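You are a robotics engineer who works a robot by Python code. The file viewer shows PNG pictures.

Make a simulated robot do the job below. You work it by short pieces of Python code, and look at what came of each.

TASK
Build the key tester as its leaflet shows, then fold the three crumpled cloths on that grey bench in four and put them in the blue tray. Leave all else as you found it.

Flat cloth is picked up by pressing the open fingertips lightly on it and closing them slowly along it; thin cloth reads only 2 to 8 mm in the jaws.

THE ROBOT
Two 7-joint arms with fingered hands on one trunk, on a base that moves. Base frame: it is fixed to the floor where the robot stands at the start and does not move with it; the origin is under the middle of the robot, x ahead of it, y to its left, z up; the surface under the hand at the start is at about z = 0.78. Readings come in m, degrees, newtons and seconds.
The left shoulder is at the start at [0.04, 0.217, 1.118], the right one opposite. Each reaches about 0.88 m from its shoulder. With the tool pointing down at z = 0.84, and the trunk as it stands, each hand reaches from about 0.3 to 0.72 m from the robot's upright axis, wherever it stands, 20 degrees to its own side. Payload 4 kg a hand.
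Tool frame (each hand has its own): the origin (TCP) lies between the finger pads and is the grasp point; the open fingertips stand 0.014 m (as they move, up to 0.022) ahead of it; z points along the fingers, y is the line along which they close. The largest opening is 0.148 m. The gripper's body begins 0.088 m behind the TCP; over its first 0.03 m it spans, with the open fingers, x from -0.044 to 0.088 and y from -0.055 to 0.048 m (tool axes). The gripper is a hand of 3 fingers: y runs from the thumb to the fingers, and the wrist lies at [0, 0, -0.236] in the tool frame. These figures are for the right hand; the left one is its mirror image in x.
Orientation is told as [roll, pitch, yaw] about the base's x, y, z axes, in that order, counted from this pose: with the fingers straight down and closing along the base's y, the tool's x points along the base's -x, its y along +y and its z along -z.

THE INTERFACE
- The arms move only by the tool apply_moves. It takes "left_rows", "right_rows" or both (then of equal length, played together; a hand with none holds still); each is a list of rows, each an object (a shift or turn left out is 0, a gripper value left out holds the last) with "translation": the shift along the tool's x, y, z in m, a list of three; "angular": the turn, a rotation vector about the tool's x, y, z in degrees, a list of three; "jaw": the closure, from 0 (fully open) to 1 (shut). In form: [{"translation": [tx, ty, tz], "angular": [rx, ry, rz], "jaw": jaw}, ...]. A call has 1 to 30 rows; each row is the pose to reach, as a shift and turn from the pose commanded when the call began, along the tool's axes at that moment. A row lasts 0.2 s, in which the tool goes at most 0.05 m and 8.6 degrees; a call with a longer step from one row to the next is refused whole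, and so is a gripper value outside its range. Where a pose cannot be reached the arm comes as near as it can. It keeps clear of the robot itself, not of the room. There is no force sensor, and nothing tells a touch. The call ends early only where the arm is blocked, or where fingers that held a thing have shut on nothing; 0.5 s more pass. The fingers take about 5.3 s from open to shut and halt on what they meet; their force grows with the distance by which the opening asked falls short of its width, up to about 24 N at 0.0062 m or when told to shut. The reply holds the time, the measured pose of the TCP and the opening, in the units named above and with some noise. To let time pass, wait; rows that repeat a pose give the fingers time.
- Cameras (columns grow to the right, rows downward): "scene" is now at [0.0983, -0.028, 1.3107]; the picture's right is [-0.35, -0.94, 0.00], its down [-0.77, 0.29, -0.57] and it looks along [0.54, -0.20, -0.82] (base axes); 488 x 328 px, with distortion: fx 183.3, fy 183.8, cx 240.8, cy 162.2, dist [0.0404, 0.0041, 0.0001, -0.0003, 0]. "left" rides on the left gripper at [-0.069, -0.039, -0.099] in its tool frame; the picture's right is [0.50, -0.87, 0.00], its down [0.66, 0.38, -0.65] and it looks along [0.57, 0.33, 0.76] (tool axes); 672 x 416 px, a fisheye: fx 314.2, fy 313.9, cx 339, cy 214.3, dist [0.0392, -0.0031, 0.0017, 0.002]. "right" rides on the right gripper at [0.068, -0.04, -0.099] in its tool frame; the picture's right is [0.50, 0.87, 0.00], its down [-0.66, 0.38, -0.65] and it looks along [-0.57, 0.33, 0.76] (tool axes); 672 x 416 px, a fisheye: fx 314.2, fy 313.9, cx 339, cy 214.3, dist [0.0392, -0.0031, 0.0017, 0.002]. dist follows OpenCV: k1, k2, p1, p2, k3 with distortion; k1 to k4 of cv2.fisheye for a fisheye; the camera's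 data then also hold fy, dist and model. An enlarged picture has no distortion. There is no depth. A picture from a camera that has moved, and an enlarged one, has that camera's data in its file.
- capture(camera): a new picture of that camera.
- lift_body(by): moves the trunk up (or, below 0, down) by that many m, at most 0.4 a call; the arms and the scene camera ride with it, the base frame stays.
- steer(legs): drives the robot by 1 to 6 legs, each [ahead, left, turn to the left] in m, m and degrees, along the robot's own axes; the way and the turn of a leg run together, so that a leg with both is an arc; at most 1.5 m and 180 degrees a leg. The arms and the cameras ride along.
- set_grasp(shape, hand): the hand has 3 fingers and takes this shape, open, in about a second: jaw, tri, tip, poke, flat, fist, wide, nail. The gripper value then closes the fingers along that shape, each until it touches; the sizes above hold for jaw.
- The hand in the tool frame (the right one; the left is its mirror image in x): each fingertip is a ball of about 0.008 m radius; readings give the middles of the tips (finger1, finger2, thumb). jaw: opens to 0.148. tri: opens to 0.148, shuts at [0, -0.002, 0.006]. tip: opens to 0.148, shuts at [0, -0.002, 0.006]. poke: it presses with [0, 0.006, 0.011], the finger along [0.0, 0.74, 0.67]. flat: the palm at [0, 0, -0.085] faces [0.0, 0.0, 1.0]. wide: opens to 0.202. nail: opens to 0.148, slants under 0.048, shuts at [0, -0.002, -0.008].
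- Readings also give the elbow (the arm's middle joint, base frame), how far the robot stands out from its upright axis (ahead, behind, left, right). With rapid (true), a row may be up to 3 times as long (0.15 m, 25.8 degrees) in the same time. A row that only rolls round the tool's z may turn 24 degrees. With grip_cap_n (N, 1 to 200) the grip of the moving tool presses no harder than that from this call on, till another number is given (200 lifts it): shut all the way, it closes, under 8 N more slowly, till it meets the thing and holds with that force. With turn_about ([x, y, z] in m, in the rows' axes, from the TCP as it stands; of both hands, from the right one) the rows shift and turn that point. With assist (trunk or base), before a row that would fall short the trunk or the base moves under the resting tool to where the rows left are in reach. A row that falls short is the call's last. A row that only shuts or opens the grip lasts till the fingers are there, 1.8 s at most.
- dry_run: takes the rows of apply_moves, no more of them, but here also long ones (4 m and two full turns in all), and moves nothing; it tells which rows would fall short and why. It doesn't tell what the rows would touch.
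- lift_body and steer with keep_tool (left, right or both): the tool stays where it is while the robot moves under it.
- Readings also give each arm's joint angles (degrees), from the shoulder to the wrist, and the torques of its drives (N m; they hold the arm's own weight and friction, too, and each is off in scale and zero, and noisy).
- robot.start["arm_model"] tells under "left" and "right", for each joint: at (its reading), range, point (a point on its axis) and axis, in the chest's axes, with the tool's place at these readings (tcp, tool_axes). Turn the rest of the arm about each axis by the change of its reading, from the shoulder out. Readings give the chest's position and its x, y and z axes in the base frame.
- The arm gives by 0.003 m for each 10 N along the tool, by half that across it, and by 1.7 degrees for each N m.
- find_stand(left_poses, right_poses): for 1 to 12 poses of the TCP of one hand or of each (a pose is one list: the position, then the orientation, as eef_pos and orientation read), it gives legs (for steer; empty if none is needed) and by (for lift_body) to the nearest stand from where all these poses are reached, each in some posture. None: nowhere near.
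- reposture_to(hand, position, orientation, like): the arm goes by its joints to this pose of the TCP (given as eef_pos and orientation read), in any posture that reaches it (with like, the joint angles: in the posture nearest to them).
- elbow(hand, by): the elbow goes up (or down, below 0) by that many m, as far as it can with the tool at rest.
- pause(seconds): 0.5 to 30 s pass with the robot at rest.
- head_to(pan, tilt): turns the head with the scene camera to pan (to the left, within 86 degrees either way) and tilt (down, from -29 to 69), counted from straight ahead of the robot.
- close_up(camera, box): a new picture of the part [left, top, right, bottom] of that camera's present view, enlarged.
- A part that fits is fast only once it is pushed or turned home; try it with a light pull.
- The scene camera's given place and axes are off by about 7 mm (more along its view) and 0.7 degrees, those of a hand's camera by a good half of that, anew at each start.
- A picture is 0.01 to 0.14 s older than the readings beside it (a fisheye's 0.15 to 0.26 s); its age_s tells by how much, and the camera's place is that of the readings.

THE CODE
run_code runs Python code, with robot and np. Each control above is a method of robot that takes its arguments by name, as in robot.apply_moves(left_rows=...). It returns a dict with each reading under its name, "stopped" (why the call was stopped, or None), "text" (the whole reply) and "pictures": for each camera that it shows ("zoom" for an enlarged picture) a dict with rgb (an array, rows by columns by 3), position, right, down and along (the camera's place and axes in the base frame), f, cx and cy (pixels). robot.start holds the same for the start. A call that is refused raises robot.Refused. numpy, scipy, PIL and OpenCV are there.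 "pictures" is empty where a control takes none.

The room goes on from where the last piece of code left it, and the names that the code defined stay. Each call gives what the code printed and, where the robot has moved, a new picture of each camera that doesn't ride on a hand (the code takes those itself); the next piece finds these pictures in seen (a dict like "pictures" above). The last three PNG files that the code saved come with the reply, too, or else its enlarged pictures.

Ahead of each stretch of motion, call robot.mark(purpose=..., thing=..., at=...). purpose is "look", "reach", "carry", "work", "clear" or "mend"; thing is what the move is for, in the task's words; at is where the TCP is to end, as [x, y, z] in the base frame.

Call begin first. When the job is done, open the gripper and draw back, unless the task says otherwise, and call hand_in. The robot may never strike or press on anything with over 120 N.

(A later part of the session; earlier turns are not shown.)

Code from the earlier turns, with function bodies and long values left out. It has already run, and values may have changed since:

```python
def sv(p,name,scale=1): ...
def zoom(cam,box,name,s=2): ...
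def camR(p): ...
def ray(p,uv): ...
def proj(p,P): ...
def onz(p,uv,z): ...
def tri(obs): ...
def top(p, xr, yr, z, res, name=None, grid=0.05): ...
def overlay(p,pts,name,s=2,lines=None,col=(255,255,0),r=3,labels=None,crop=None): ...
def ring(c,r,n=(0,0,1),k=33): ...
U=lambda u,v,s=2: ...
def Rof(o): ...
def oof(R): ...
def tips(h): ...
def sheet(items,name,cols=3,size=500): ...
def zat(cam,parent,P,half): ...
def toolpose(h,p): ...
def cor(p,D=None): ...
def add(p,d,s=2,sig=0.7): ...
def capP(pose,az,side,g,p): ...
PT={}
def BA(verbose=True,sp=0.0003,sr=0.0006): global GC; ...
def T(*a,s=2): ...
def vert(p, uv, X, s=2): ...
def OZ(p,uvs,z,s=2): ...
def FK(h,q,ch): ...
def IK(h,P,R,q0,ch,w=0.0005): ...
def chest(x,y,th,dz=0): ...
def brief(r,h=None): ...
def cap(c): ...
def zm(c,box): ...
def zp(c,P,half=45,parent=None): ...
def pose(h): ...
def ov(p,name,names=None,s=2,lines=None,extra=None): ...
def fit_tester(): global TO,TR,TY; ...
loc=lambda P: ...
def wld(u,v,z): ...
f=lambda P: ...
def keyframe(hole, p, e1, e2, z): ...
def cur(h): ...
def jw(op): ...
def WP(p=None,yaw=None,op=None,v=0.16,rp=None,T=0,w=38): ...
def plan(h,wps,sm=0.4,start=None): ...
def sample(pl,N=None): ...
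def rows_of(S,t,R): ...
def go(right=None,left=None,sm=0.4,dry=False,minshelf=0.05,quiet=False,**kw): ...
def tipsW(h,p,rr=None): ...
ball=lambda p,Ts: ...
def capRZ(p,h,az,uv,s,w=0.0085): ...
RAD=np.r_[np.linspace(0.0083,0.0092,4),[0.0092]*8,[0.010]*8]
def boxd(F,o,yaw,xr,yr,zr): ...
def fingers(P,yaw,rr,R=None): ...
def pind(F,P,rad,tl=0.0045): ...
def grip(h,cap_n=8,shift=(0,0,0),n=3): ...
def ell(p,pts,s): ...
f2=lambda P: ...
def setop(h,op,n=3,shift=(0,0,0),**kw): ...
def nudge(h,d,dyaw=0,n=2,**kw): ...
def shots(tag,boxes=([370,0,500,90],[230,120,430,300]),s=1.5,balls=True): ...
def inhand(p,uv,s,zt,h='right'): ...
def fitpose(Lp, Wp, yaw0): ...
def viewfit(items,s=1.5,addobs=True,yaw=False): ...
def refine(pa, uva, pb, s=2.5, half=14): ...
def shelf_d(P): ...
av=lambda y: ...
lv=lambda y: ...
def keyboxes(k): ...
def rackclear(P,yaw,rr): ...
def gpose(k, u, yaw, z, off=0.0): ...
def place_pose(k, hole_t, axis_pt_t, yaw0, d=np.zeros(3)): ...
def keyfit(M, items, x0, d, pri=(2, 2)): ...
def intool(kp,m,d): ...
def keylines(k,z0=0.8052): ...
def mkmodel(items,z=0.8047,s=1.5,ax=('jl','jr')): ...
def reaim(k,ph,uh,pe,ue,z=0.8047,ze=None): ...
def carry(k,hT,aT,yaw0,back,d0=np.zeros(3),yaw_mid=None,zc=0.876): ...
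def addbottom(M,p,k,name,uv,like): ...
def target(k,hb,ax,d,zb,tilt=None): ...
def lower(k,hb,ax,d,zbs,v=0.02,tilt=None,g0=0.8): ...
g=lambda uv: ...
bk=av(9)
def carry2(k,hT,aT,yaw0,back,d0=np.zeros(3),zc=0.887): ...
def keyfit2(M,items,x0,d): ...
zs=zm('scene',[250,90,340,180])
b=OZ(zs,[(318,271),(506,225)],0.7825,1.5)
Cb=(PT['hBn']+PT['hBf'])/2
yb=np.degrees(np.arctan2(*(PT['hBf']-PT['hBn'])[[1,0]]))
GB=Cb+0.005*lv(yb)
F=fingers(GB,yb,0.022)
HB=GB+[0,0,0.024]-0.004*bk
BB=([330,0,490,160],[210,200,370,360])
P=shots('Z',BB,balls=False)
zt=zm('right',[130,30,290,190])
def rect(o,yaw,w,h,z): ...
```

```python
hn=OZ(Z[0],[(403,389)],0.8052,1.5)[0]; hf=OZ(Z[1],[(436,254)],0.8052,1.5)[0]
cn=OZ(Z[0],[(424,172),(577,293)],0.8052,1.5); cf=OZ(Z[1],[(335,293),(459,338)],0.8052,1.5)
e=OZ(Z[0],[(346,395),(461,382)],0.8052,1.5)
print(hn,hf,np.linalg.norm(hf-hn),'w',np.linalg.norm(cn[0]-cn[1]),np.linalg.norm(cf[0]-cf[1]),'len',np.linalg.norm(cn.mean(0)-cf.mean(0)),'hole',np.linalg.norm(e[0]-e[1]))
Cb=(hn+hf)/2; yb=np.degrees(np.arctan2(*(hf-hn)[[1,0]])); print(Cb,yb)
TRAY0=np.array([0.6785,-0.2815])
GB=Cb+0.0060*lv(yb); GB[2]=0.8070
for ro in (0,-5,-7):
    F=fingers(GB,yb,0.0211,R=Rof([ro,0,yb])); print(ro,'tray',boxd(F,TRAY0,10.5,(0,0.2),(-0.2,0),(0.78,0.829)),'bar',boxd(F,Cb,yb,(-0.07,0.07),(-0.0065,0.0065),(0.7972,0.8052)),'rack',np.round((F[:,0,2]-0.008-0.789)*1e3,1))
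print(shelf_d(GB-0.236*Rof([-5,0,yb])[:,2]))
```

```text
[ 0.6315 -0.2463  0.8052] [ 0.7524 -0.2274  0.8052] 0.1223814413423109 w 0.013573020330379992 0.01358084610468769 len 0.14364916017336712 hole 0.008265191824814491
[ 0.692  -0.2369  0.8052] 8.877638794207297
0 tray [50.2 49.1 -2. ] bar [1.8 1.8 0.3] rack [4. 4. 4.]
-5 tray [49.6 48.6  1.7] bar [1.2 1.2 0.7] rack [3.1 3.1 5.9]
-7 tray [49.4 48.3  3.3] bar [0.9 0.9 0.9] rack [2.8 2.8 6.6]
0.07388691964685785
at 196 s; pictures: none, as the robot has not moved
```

```python
t=pose('right')[0]
go(right=[WP(np.r_[GB[:2],t[2]-0.007],yb,rp=[-6,0],v=0.04,w=15),WP(GB,v=0.03)],sm=0.3)
setop('right',0.015,n=4,shift=-0.0012*lv(yb),grip_cap_n=6)
robot.pause(seconds=0.5)
BB=([360,0,520,160],[210,200,370,360])
P=shots('Z',BB,balls=False); sv(P,'c.png',1.5)
```

```text
right rows 7 shelf 0.06
t=197.7 stopped=None
 right [0.6908, -0.2308, 0.8068] [-6.3, -0.1, 8.9] open 0.0261 q [79.5, 48.9, -84.6, 65.4, -134.4, 105.8, 84.1]
right joints allow a turn about the tool's z of: [100.0, -260.0]
right err mm [-0.  -0.1 -0.2] deg [-0.28 -0.18 -0.01] tips [[0.018, 0.0099, 0.0063], [-0.0191, 0.01, 0.0059], [-0.0005, -0.0211, 0.0056]]
t=198.7 stopped=None
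 right [0.691, -0.2321, 0.8063] [-6.3, -0.1, 8.9] open 0.0207 q [79.5, 49.0, -84.6, 65.4, -134.4, 105.7, 84.0]
right joints allow a turn about the tool's z of: [100.0, -260.0]
tips [[0.011, 0.0085, 0.0035], [-0.01, 0.0073, 0.0042], [-0.0005, -0.0182, 0.0051]] tq [16.23, 3.03, 6.05, 2.08, -0.24, 0.05, -0.02] pose [ 0.6911 -0.2323  0.8065]
at 199 s; pictures: scene, a.png, b.png, c.png
```

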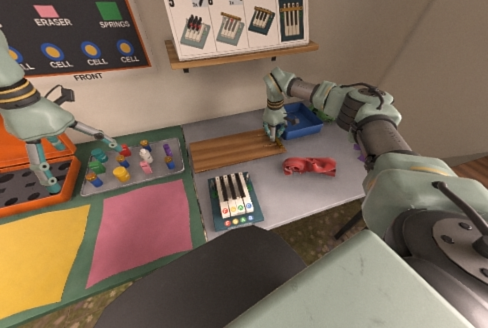

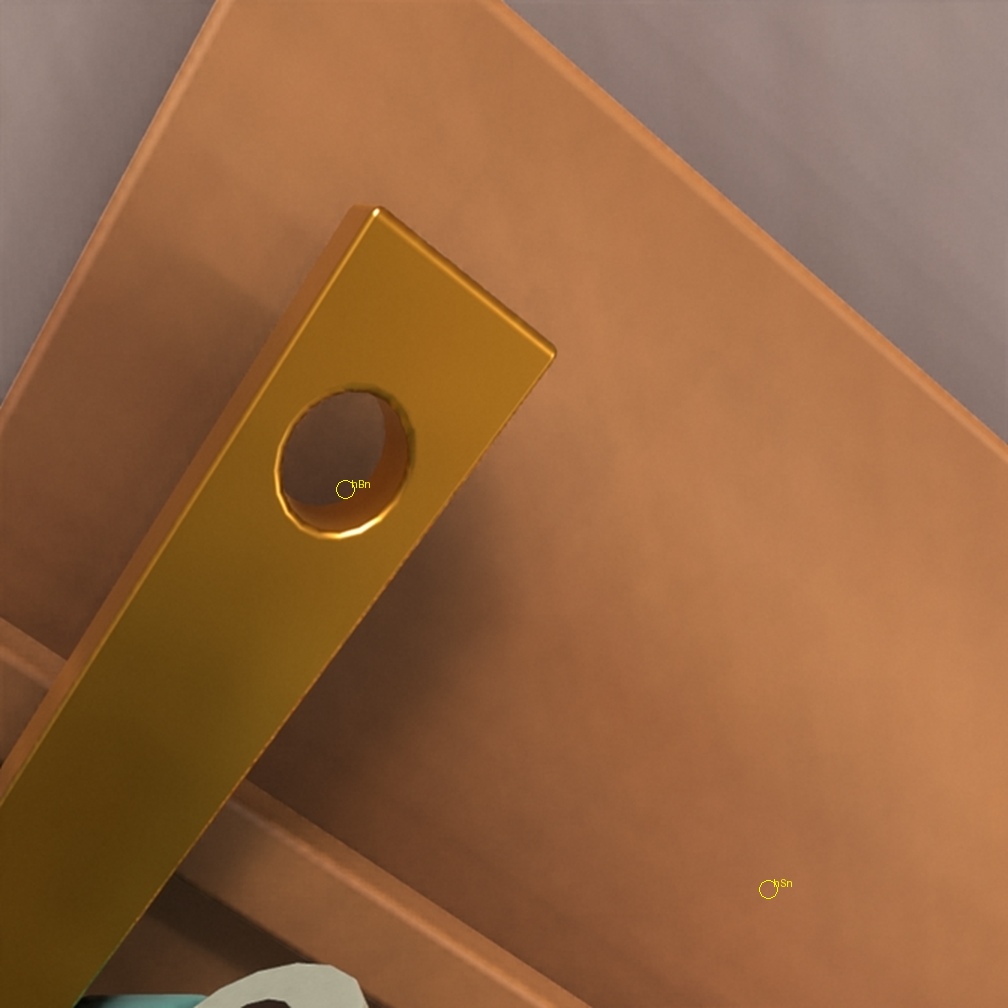

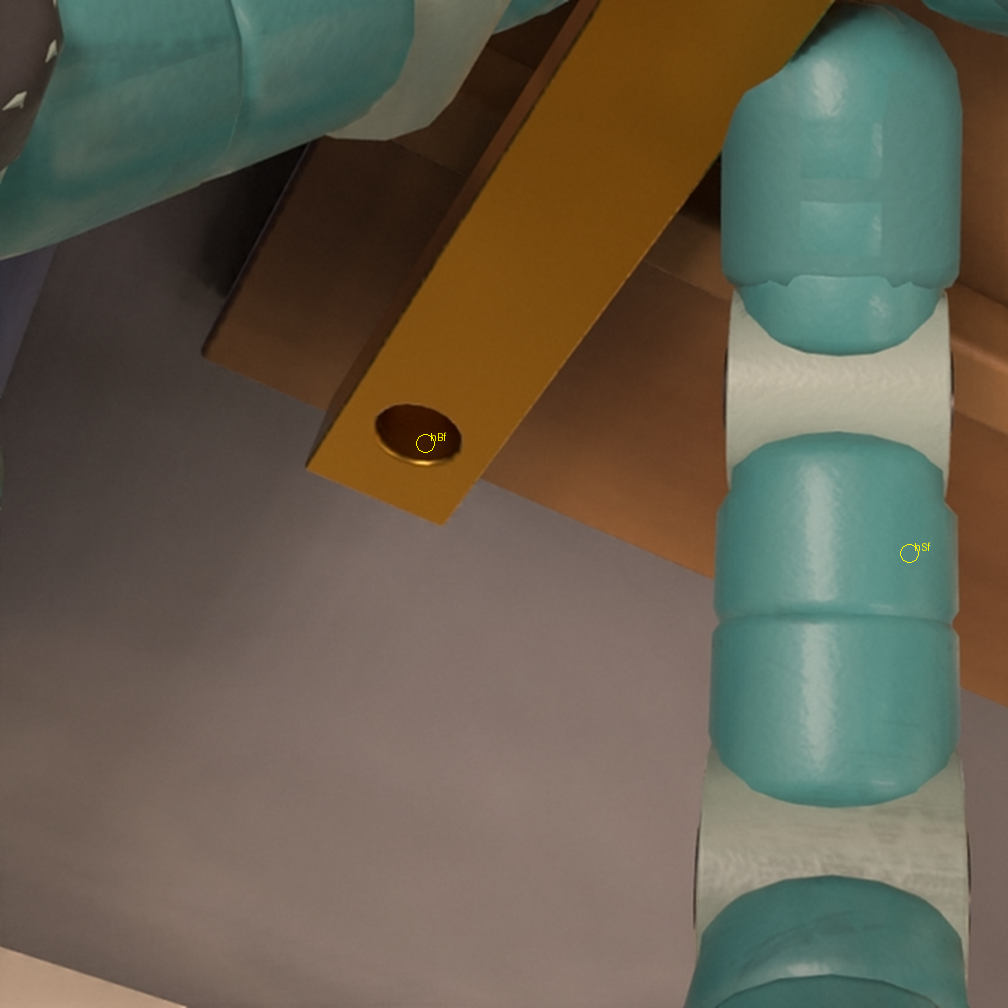

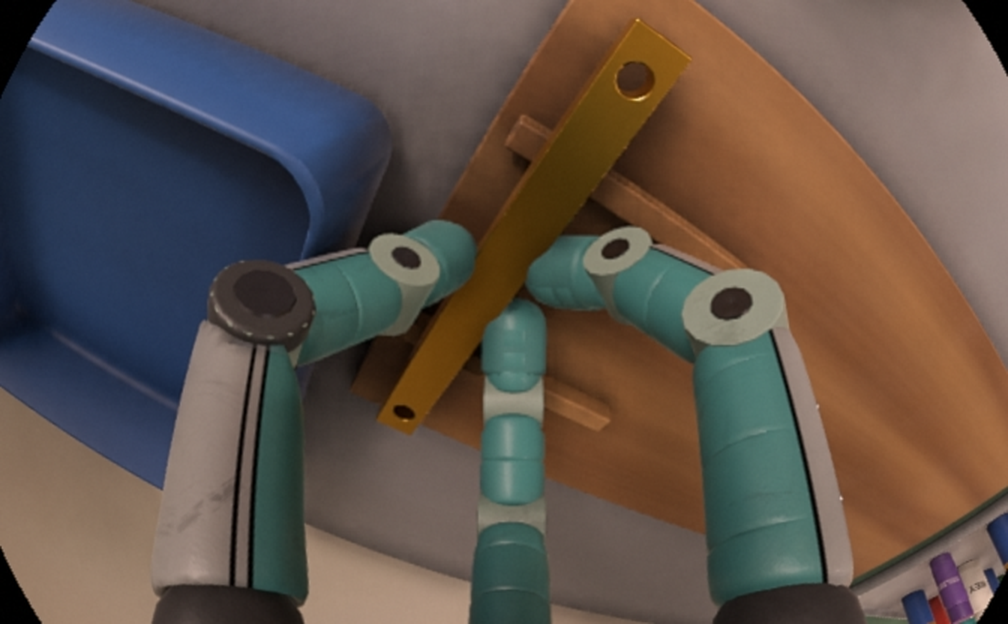

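```python
hn=OZ(Z[0],[(345,461)],0.8052,1.5)[0]; hf=OZ(Z[1],[(418,435)],0.8052,1.5)[0]; print(hn,hf,np.linalg.norm(hf-hn))
t,R=toolpose('right',P); cT=((hn+hf)/2-t)@R; eT=((hf-hn)/np.linalg.norm(hf-hn))@R; print(cT,eT)
pC=(PT['pL']+PT['pR'])/2; ypost=np.degrees(np.arctan2(*(PT['pL']-PT['pR'])[[1,0]])); print(pC,ypost,np.linalg.norm(PT['pL']-PT['pR']))
o=cur('right')[2]; yw=o[2]+ypost-np.degrees(np.arctan2(*(hf-hn)[[1,0]])); R2=Rof([o[0],o[1],yw])
Pp=np.r_[pC[:2],0.847+0.008]-R2@cT; print(Pp,yw,o)
robot.mark(purpose='carry',thing='brass bar',at=(Pp-[0,0,0.015]).tolist())
go(right=[WP(t+[0,0,0.016]+0.001*lv(yb),v=0.035),WP(t-0.03*bk+0.015*lv(yb)+[0,0,0.045],v=0.08),WP(t-0.08*bk+0.05*lv(yb)+[0,0,0.07],20,v=0.12),WP(np.r_[Pp[:2],0.88],yw,v=0.13,w=35),WP(Pp,yw,v=0.04)])
robot.pause(seconds=0.5)
P=shots('Z',BB,balls=False); zl=zm('left',[615,50,672,165]); ov(zl,'c.png',s=1.5)
```

```text
[ 0.6312 -0.2473  0.8052] [ 0.7521 -0.2284  0.8052] 0.12239152858682242
[ 0.0002 -0.0053  0.0017] [-1.      0.0003  0.0028]
[ 0.4738 -0.0191  0.8422] 94.89334636055608 0.12170107316650239
[ 0.4683 -0.0194  0.8562] 94.89520921488646 [-6.2642 -0.1628  8.8658]
right rows 24 shelf 0.065
t=204.5 stopped=None
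 right [0.4678, -0.0187, 0.8568] [0.2, 0.1, 94.8] open 0.0207 q [86.1, 41.5, -89.2, 117.4, -128.7, 109.3, 55.5]
right joints allow a turn about the tool's z of: [140.0, -240.0]
right err mm [0.3 0.2 0.7] deg [ 0.05  0.09 -0.11] tips [[0.0105, 0.0071, 0.0041], [-0.01, 0.0073, 0.0042], [-0.0005, -0.0182, 0.0051]]
at 205 s; pictures: scene, a.png, b.png, c.png
```

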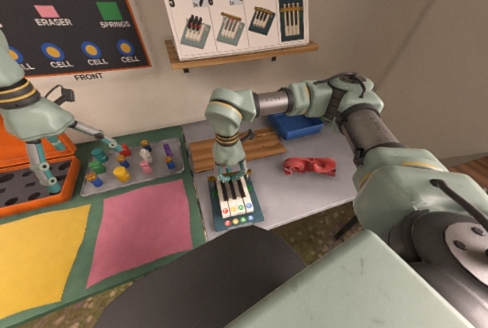

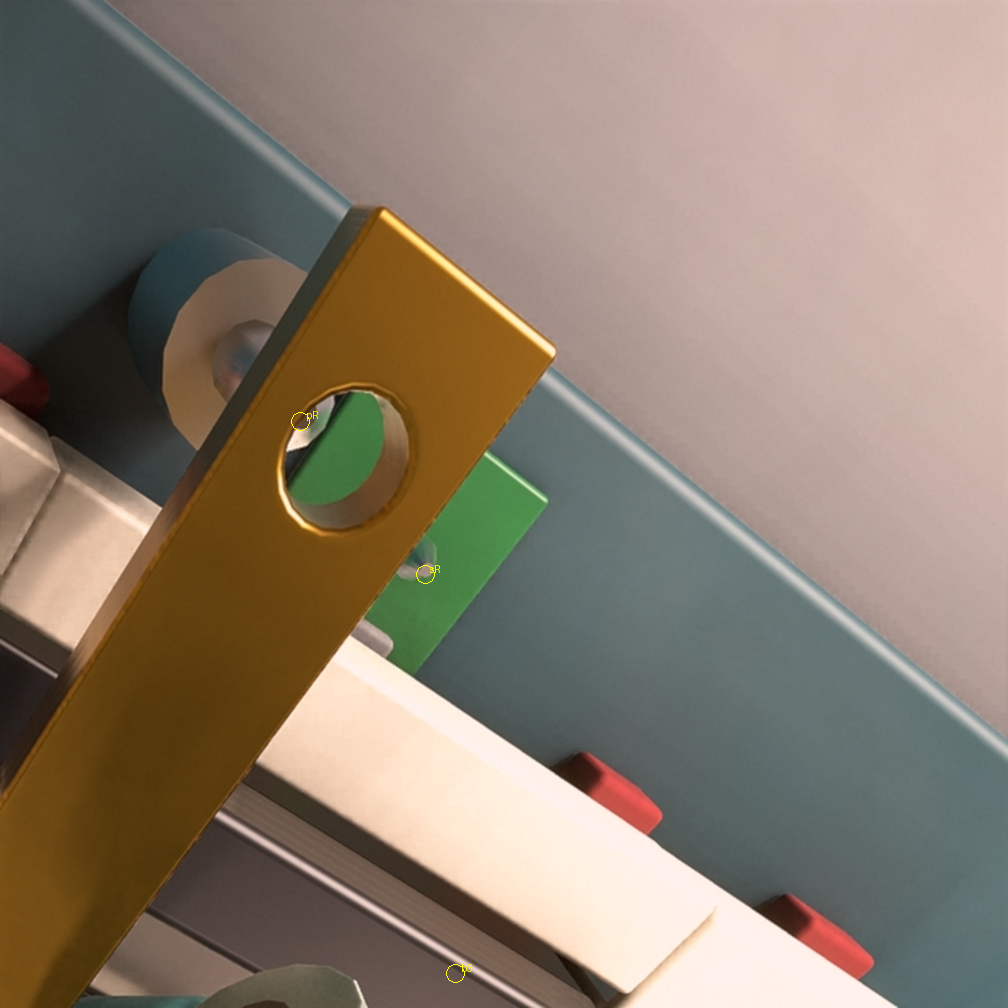

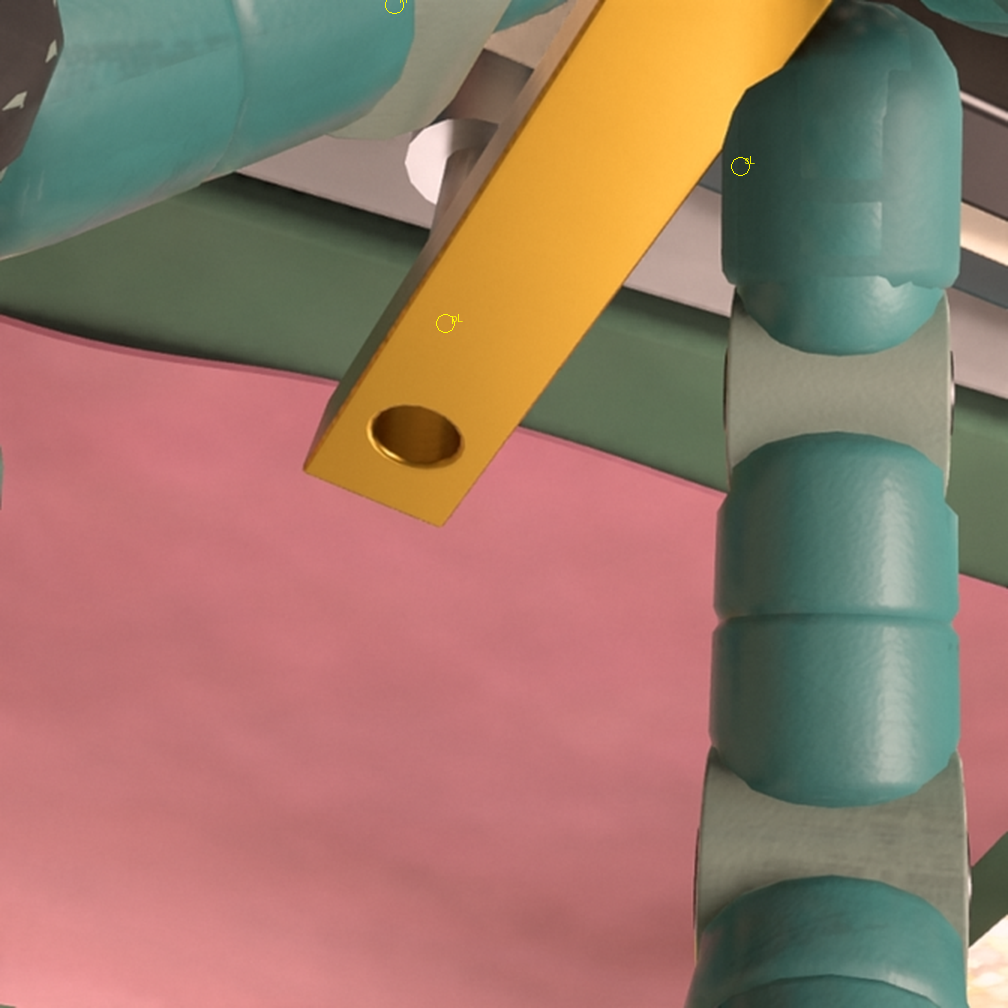

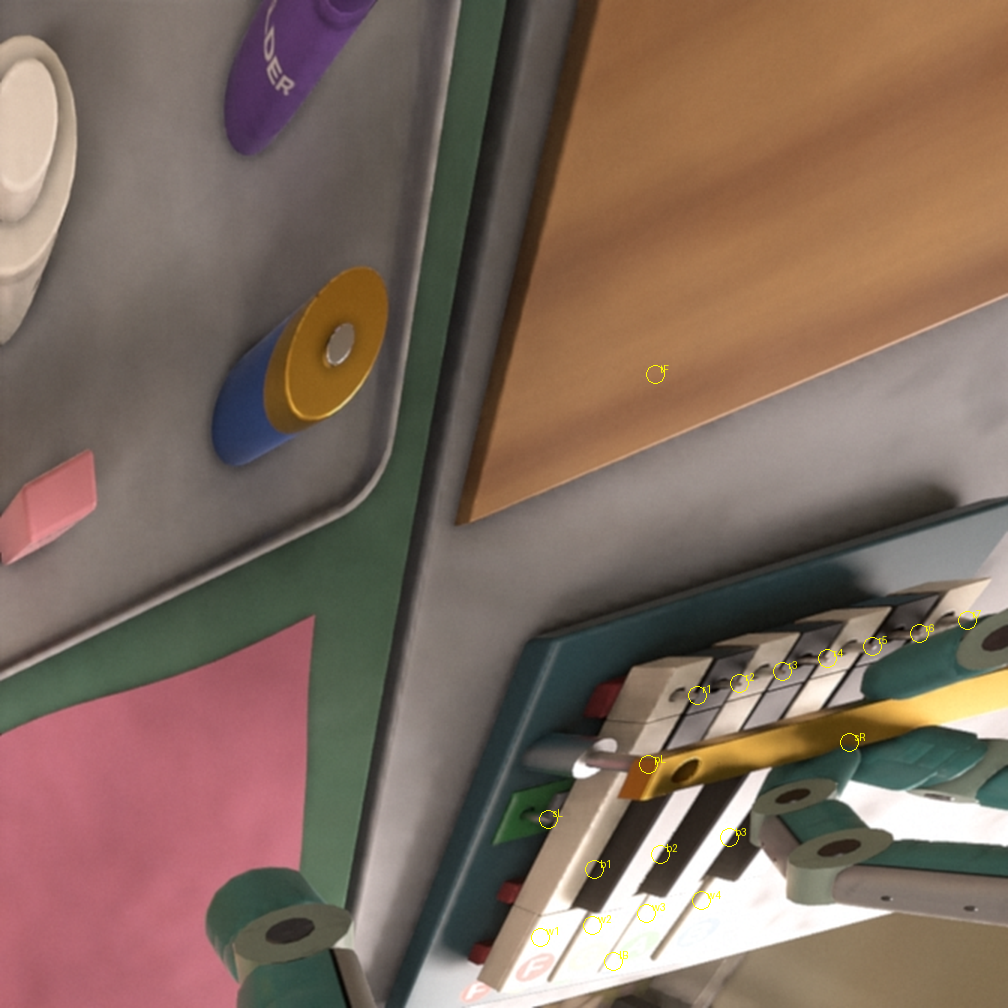

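```python
MB=dict(hn=[0,-0.0611,0],hf=[0,0.0611,0],n1=[0.0068,-0.0718,0],n2=[-0.0068,-0.0718,0],f1=[0.0068,0.0718,0],f2=[-0.0068,0.0718,0],n1b=[0.0068,-0.0718,-0.008],f1b=[0.0068,0.0718,-0.008],f2b=[-0.0068,0.0718,-0.008])
MB={a:np.array(b) for a,b in MB.items()}
dB=viewfit([(Z[0],dict(sR=(424,573)))],addobs=False)
items=[(Z[0],1.5,3,dict(hn=(346,459),n1=(384,207),n2=(556,351),n1b=(354,206))),(Z[1],1.5,3,dict(hf=(415,437),f1=(303,469),f2=(443,527))),(zl,1.5,3,dict(hf=(684,771),f2=(640,800),f2b=(620,796),f1=(651,765)))]
x,kp=keyfit(MB,items,[-0.016,0,0.856,0,0,0],dB,pri=(5,8))
for n in ('hn','hf'): print(n,np.round(kp(MB[n]+[0,0,-0.008])*1e3,1))
print(np.round(loc(PT['pR'])*1e3,1),np.round(loc(PT['pL'])*1e3,1))
```

```text
view offset mm [ 0.21 -0.05 -0.01] rms mm 0.0
hole uvz mm [-16.1   0.1 854.9] rpy [ 0.26  5.   -0.2 ] sd [0.28 0.16 0.73] [0.66 2.07 0.2 ] maxres 2.3
hn [-17.  -60.9 846.7]
hf [-16.6  61.3 847.2]
[-15.8 -60.9 842.2] [-16.   60.8 842.3]
at 205 s; pictures: none, as the robot has not moved
```

```python
cm=intool(kp,[0,0,-0.004],dB)
t,R,o=cur('right'); yw=o[2]-x[5]; R2=Rof([-5.8,-0.1,yw])
P1=wld(-0.0159,0,0.8485)+dB-R2@cm; P2=P1-[0,0,0.0485-0.0375]
go(right=[WP(P1,yw,rp=[-5.8,-0.1],v=0.02,w=12)],sm=0.2,quiet=True)
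t,R=pose('right'); e=loc(t+R@cm-dB)*1e3; print(e)
if np.hypot(e[0]+15.9,e[1])<1.1:
    P2[:2]=t[:2]+0.5*(P2[:2]-t[:2])
    go(right=[WP(P2,v=0.015)],sm=0.2,quiet=True)
    t,R=pose('right'); print(loc(t+R@cm-dB)*1e3)
robot.pause(seconds=0.5)
P=shots('Z2',BB,balls=False); zl=zm('left',[615,50,672,165]); ov(zl,'c.png',s=1.5)
```

```text
t=206.9 stopped=None
 right [0.4675, -0.019, 0.854] [-5.9, -0.2, 95.0] open 0.0207 q [86.1, 42.0, -90.3, 122.7, -135.1, 108.7, 60.6]
right joints allow a turn about the tool's z of: [140.0, -250.0]
right err mm [-0.4  0.  -0.1] deg [-0.2  -0.13  0.03] tips [[0.0105, 0.0071, 0.0041], [-0.01, 0.0073, 0.0042], [-0.0005, -0.0182, 0.0051]]
[-16.2349   0.0458 848.4414]
t=208.1 stopped=None
 right [0.4676, -0.0194, 0.8443] [-5.9, -0.3, 95.1] open 0.0210 q [84.9, 42.0, -90.8, 122.5, -136.0, 107.7, 60.9]
right joints allow a turn about the tool's z of: [130.0, -250.0]
right err mm [-0.  -0.3  1.2] deg [-0.   -0.07  0.02] tips [[0.0105, 0.0071, 0.0041], [-0.0104, 0.0081, 0.0025], [-0.0005, -0.0182, 0.0051]]
[-16.0894  -0.2467 838.7233]
at 209 s; pictures: scene, a.png, b.png, c.png
```

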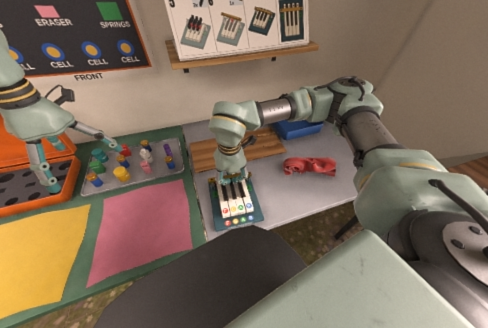

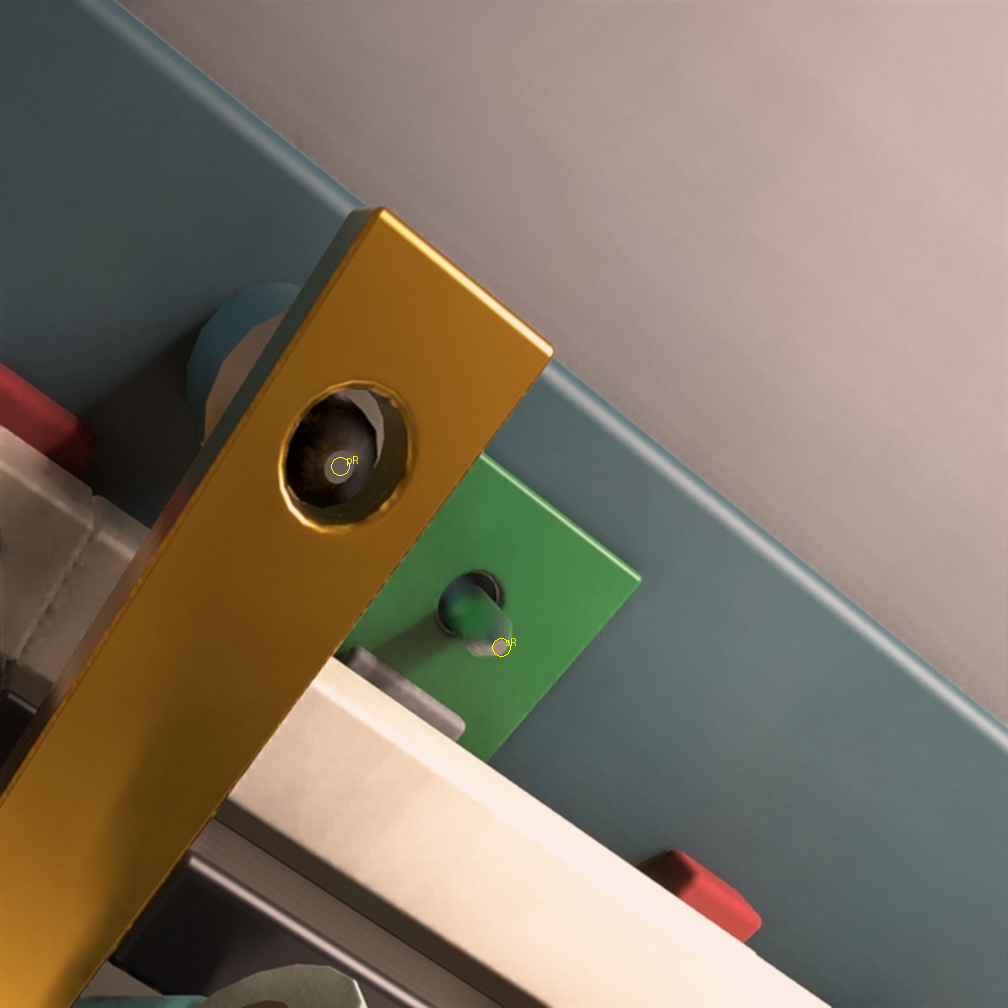

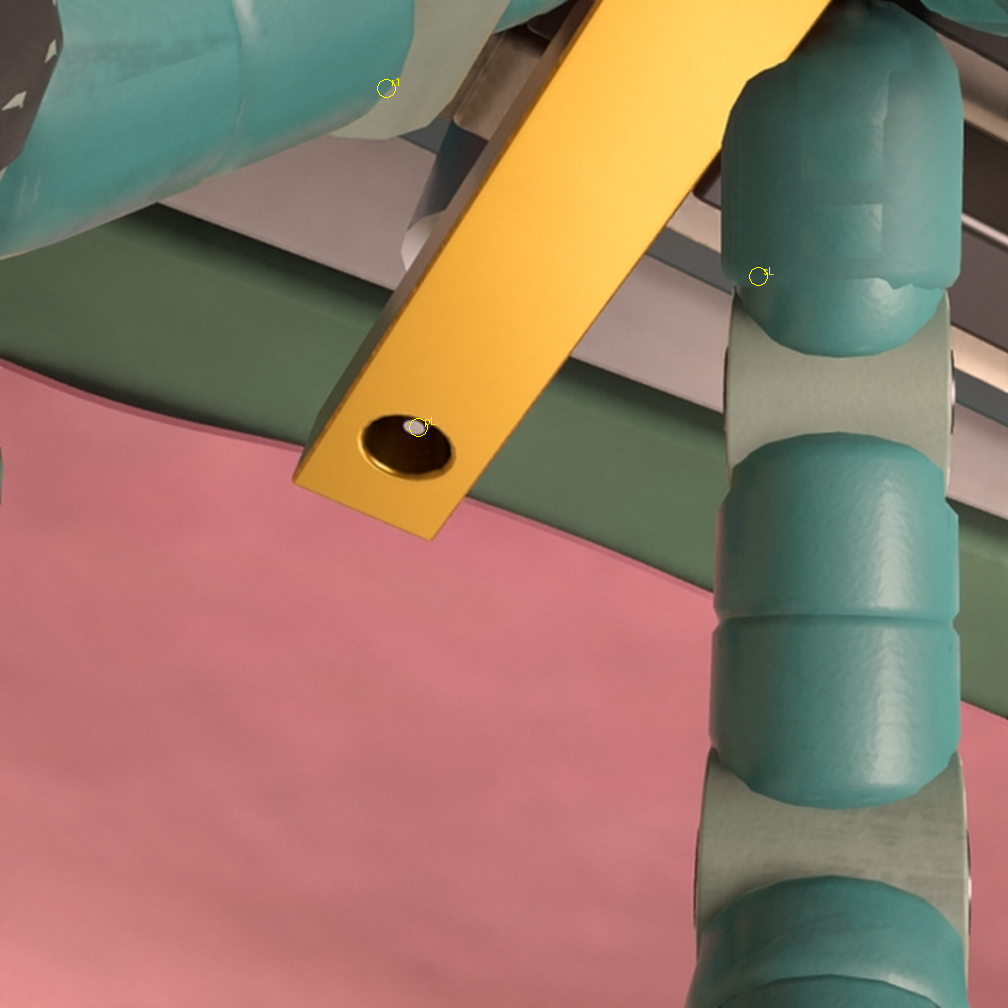

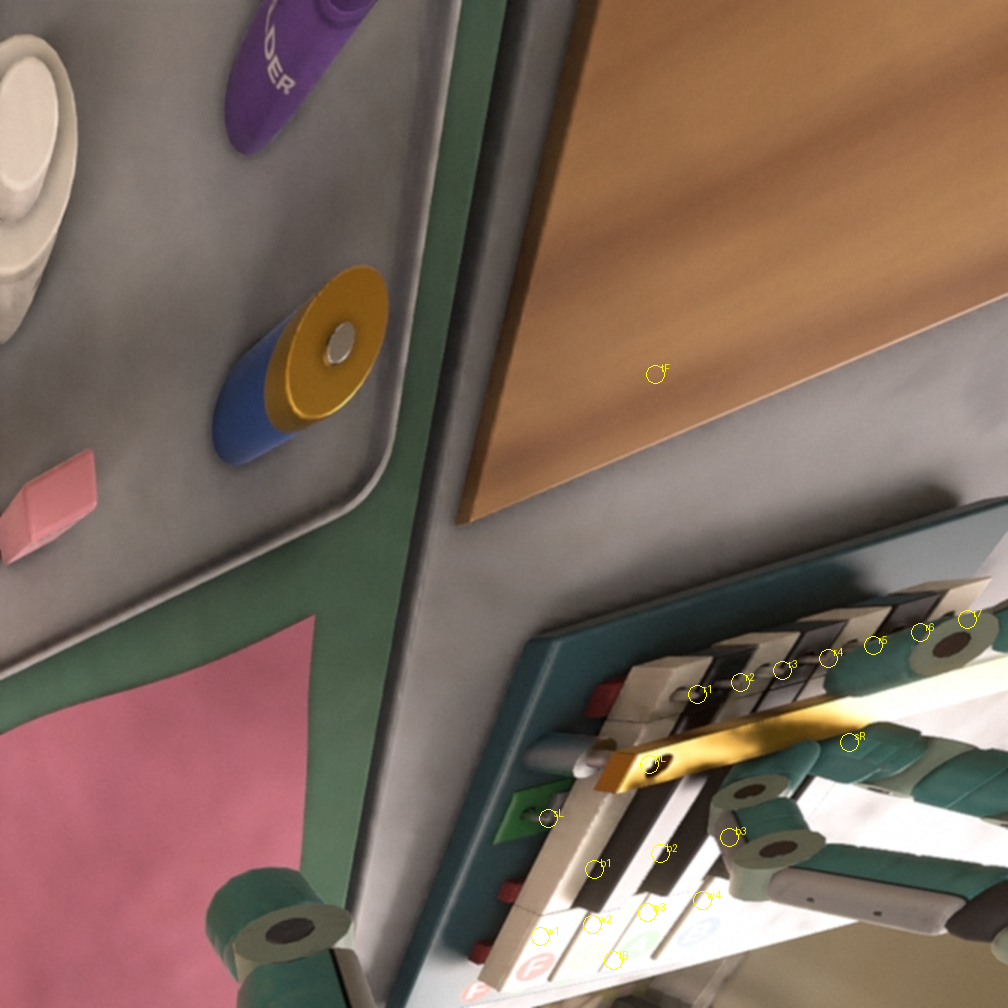

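```python
t=pose('right')[0]
robot.mark(purpose='clear',thing='brass bar',at=(t+[0,0,0.03]).tolist())
go(right=[WP(t+[0,0,0.0005],op=0.028,T=0.4),WP(T=0.3),WP(t+[0,0,0.03],95,v=0.06)])
robot.pause(seconds=0.5)
P=shots('Z3',([300,20,460,180],[220,150,380,310]),balls=False); zl=zm('left',[615,50,672,165]); ov(zl,'c.png',s=1.5)
```

```text
right rows 9 shelf 0.227
t=211.4 stopped=None
 right [0.468, -0.0194, 0.8727] [0.0, 0.2, 95.0] open 0.0278 q [88.0, 41.5, -88.7, 117.6, -127.4, 110.8, 54.7]
right joints allow a turn about the tool's z of: [140.0, -240.0]
right err mm [ 0.5 -0.3 -1.1] deg [-0.07  0.2  -0.01] tips [[0.0179, 0.0108, 0.0059], [-0.0187, 0.0109, 0.0059], [0.0001, -0.0211, 0.0059]]
at 212 s; pictures: scene, a.png, b.png, c.png
```

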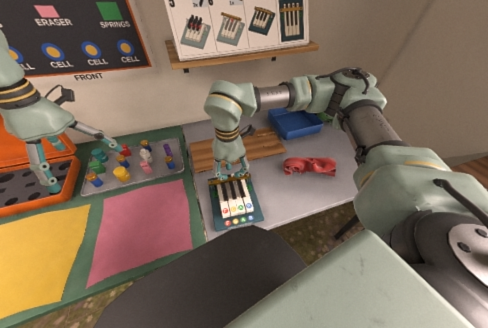

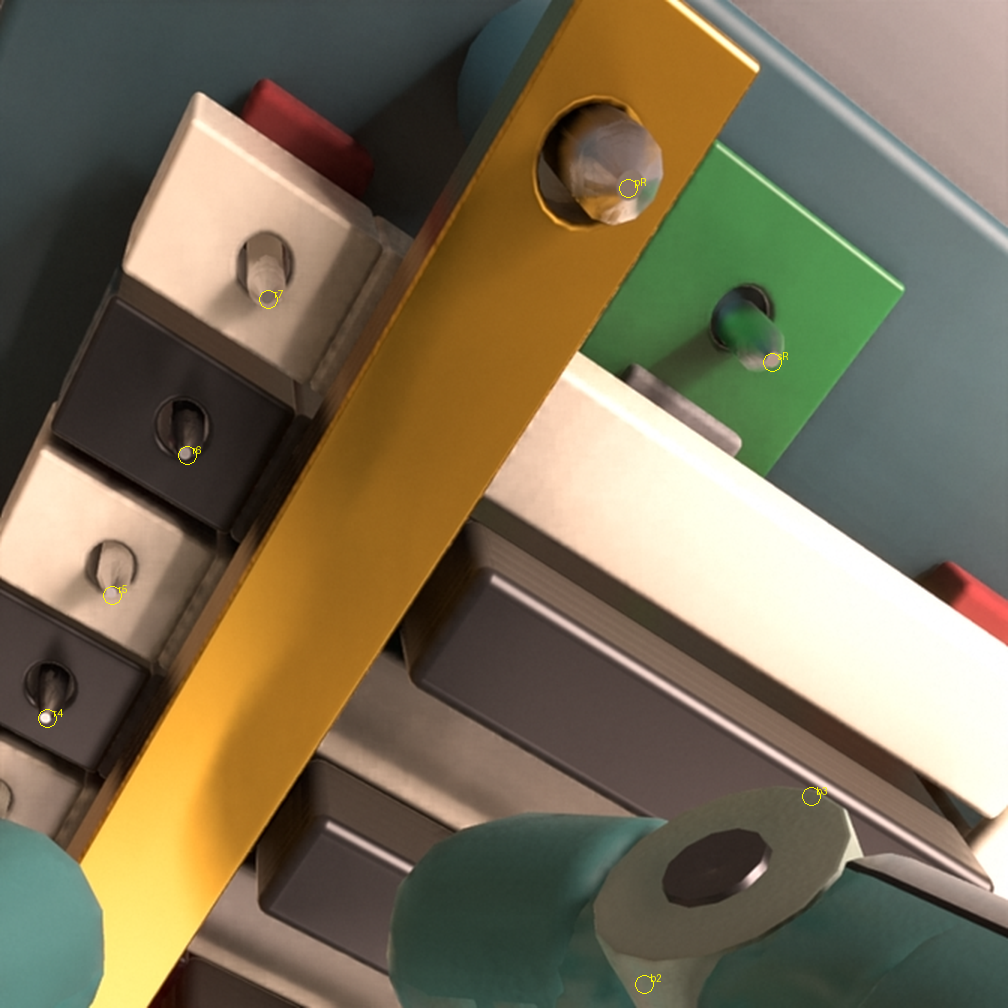

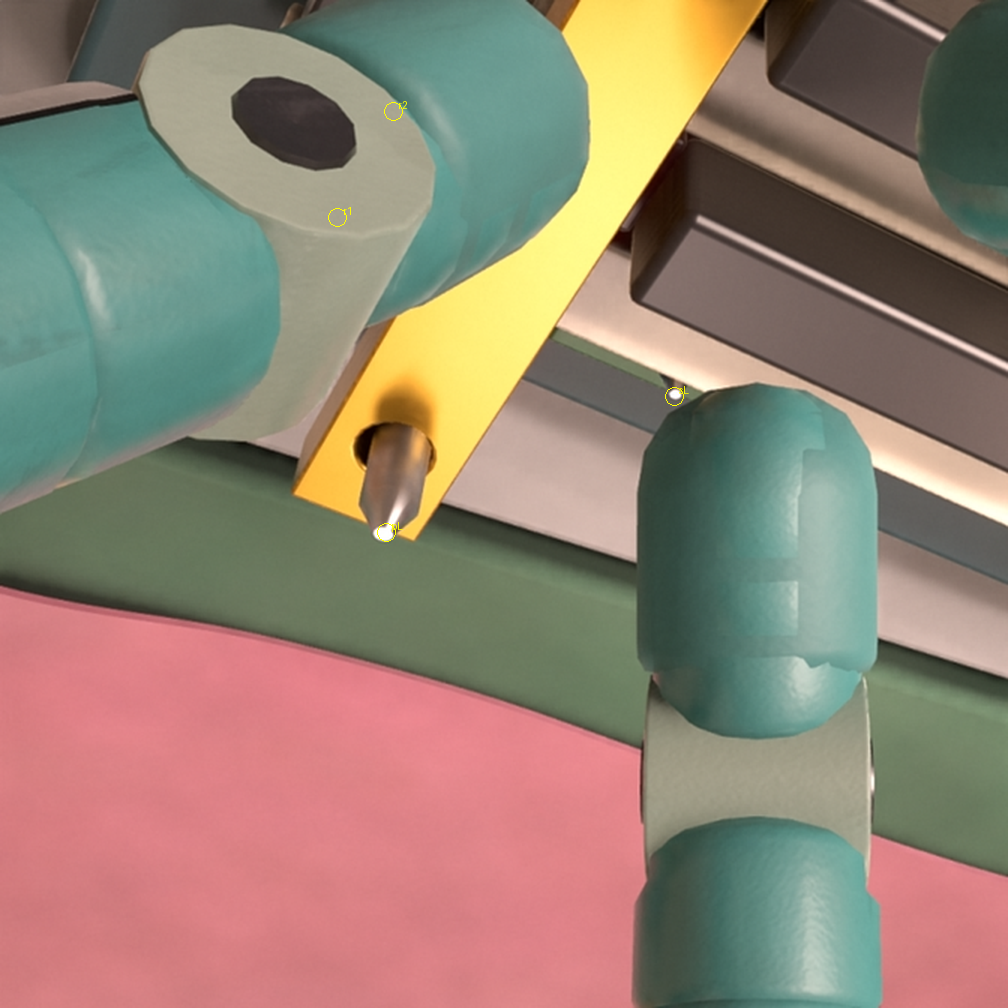

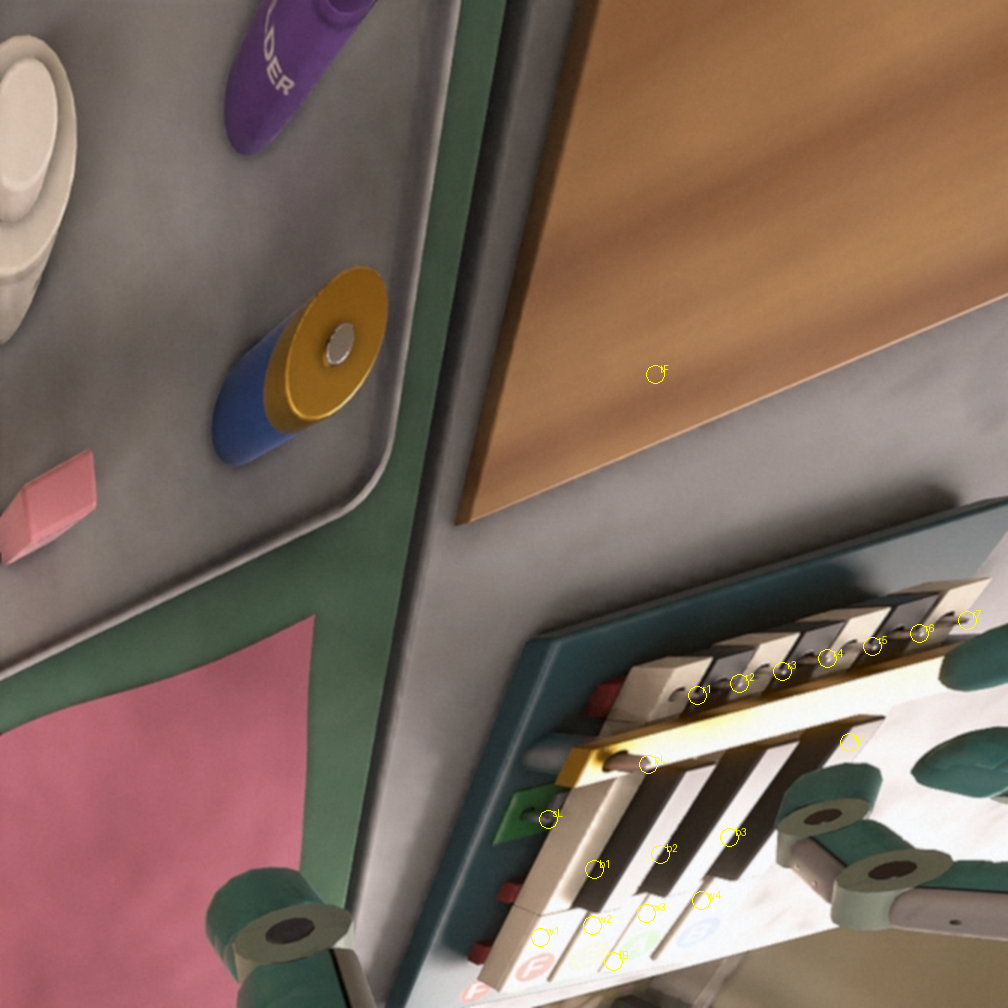

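```python
dB=viewfit([(Z3[0],dict(sR=(771,361),r7=(266,298),r6=(185,453),r5=(112,593),r4=(45,717),pR=(627,187))),(Z3[1],dict(pL=(384,532),sL=(675,394)))],addobs=False)
items=[(Z3[0],1.5,3,dict(hn=(592,163),n2=(760,69))),(Z3[1],1.5,3,dict(hf=(394,448),f1=(293,493),f2=(414,542))),(zl,1.5,3,dict(hf=(616,761),f2=(576,787),f2b=(555,783),f1=(586,752)))]
x,kp=keyfit(MB,items,[-0.016,0,0.8295,0,0,0],dB,pri=(5,8))
for n in ('hn','hf'): print(n,np.round(kp(MB[n]+[0,0,-0.008])*1e3,1))
z=zm('scene',[165,0,315,70]); sv(z,'a.png',2.5)
import glob; print(sorted(glob.glob('*.png')))
```

```text
view offset mm [ 0.19 -0.02 -0.08] rms mm 0.09
hole uvz mm [-15.8   0.8 829.4] rpy [ 0.52  1.61 -0.21] sd [0.39 0.19 1.33] [1.18 3.36 0.31] maxres 1.4
hn [-16.3 -60.2 820.9]
hf [-15.8  62.  822. ]
['a.png', 'b.png', 'c.png']
at 212 s; pictures: a.png
```

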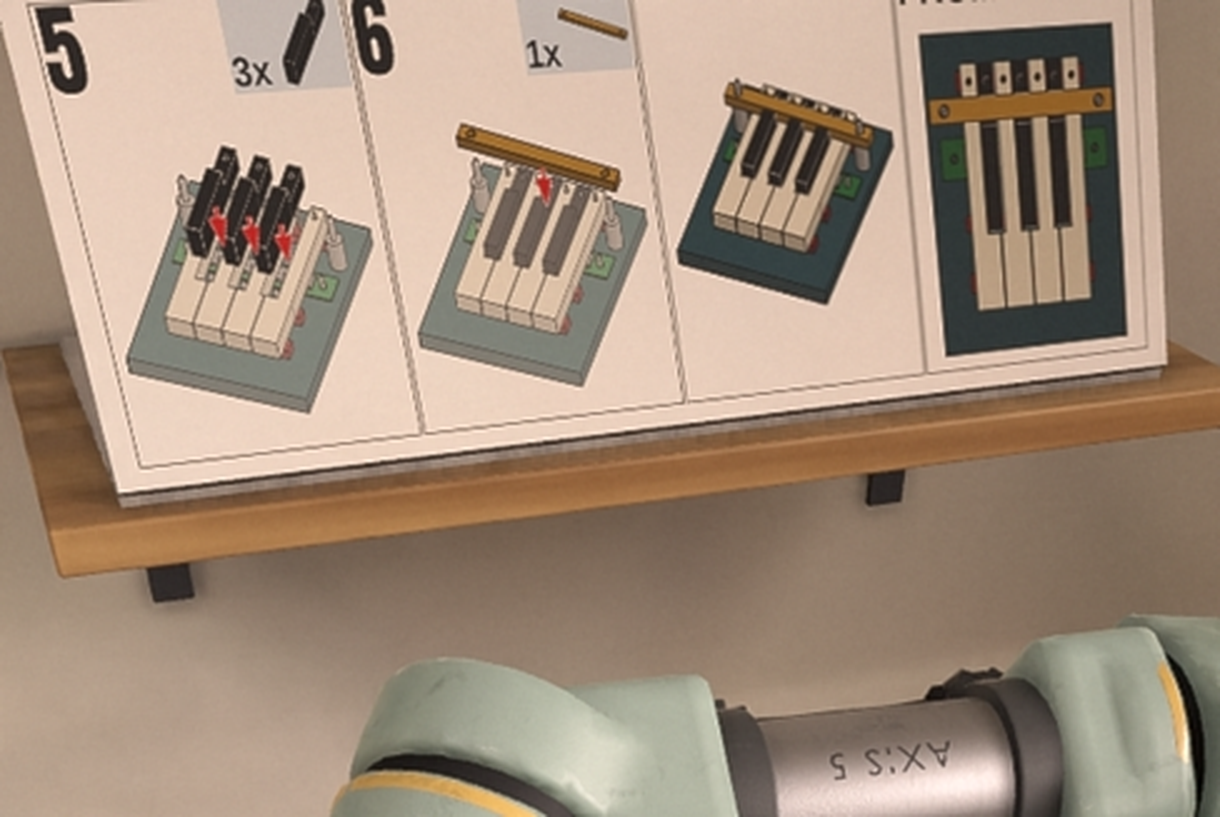

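```python
PL=cap('left'); zl2=zp('left',[wld(-0.016,0.061,0.822)],half=14,parent=PL)
circ=[wld(-0.016+0.007*np.cos(a),0.0608+0.007*np.sin(a),0.8215) for a in np.linspace(0,2*np.pi,40)]
ov(zl2,'a.png',s=1.5)
S0=cap('scene'); z=zm('scene',[260,90,440,210]); sv(z,'b.png',2.5)
top(cor(S0),(0.2,1.1),(-0.95,0.15),0.783,0.001,'c.png',grid=0.1)
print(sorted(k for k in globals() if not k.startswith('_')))
```

```text
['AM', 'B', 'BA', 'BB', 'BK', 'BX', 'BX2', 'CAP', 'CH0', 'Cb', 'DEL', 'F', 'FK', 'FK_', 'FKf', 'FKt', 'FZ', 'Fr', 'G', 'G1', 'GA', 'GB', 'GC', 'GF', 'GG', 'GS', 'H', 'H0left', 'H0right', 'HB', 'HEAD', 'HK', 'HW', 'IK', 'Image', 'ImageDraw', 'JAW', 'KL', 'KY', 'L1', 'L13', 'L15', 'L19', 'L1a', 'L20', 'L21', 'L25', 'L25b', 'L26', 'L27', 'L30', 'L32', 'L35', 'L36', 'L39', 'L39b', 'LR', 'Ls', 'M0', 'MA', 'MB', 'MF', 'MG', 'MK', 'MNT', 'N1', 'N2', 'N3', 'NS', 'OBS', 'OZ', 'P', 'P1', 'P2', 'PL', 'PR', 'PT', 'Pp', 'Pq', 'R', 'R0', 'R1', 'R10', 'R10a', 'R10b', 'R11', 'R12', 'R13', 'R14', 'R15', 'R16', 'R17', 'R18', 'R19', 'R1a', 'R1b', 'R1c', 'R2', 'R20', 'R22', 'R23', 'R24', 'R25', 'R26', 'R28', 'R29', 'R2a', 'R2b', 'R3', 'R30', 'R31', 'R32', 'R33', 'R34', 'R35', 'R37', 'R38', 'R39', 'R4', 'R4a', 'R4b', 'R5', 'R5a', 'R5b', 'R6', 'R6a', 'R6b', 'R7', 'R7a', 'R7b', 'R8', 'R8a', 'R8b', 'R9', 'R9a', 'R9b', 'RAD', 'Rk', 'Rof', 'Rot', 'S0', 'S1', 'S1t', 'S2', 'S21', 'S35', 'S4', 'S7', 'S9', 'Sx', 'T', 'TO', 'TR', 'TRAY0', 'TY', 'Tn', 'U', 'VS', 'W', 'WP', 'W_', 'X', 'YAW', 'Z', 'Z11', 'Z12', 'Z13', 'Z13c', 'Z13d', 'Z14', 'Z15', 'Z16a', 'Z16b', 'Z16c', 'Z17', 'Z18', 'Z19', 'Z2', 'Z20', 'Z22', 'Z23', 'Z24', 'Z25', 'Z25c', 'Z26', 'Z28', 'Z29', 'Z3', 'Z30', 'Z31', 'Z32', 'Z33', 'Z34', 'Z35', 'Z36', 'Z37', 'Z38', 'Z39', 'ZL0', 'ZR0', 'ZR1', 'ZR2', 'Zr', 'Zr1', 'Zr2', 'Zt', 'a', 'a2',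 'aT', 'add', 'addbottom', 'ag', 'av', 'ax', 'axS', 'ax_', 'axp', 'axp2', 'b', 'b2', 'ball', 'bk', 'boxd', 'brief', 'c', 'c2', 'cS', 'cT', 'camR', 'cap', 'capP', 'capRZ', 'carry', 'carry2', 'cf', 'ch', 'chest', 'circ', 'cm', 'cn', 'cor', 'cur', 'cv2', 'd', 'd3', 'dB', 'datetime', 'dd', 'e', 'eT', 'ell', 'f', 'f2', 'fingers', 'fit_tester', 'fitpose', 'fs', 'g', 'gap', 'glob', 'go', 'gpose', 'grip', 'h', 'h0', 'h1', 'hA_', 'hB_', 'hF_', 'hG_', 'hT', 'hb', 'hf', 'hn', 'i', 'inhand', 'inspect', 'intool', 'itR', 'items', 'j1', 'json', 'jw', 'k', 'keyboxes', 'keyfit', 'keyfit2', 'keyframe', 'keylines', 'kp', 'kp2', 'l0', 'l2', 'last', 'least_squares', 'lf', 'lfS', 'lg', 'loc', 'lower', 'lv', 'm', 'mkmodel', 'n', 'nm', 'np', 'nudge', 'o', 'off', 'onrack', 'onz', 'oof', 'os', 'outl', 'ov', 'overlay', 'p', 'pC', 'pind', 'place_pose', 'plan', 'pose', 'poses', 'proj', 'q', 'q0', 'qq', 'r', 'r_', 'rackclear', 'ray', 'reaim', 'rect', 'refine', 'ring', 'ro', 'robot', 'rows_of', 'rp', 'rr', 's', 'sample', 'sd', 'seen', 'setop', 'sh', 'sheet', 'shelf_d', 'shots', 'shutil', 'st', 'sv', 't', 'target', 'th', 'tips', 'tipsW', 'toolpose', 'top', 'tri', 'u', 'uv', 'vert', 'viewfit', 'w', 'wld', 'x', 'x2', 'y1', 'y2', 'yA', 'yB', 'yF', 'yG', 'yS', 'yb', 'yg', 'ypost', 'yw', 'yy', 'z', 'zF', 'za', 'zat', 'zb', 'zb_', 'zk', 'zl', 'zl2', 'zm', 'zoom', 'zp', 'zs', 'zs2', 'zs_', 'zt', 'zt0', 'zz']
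at 212 s; pictures: a.png, b.png, c.png
```

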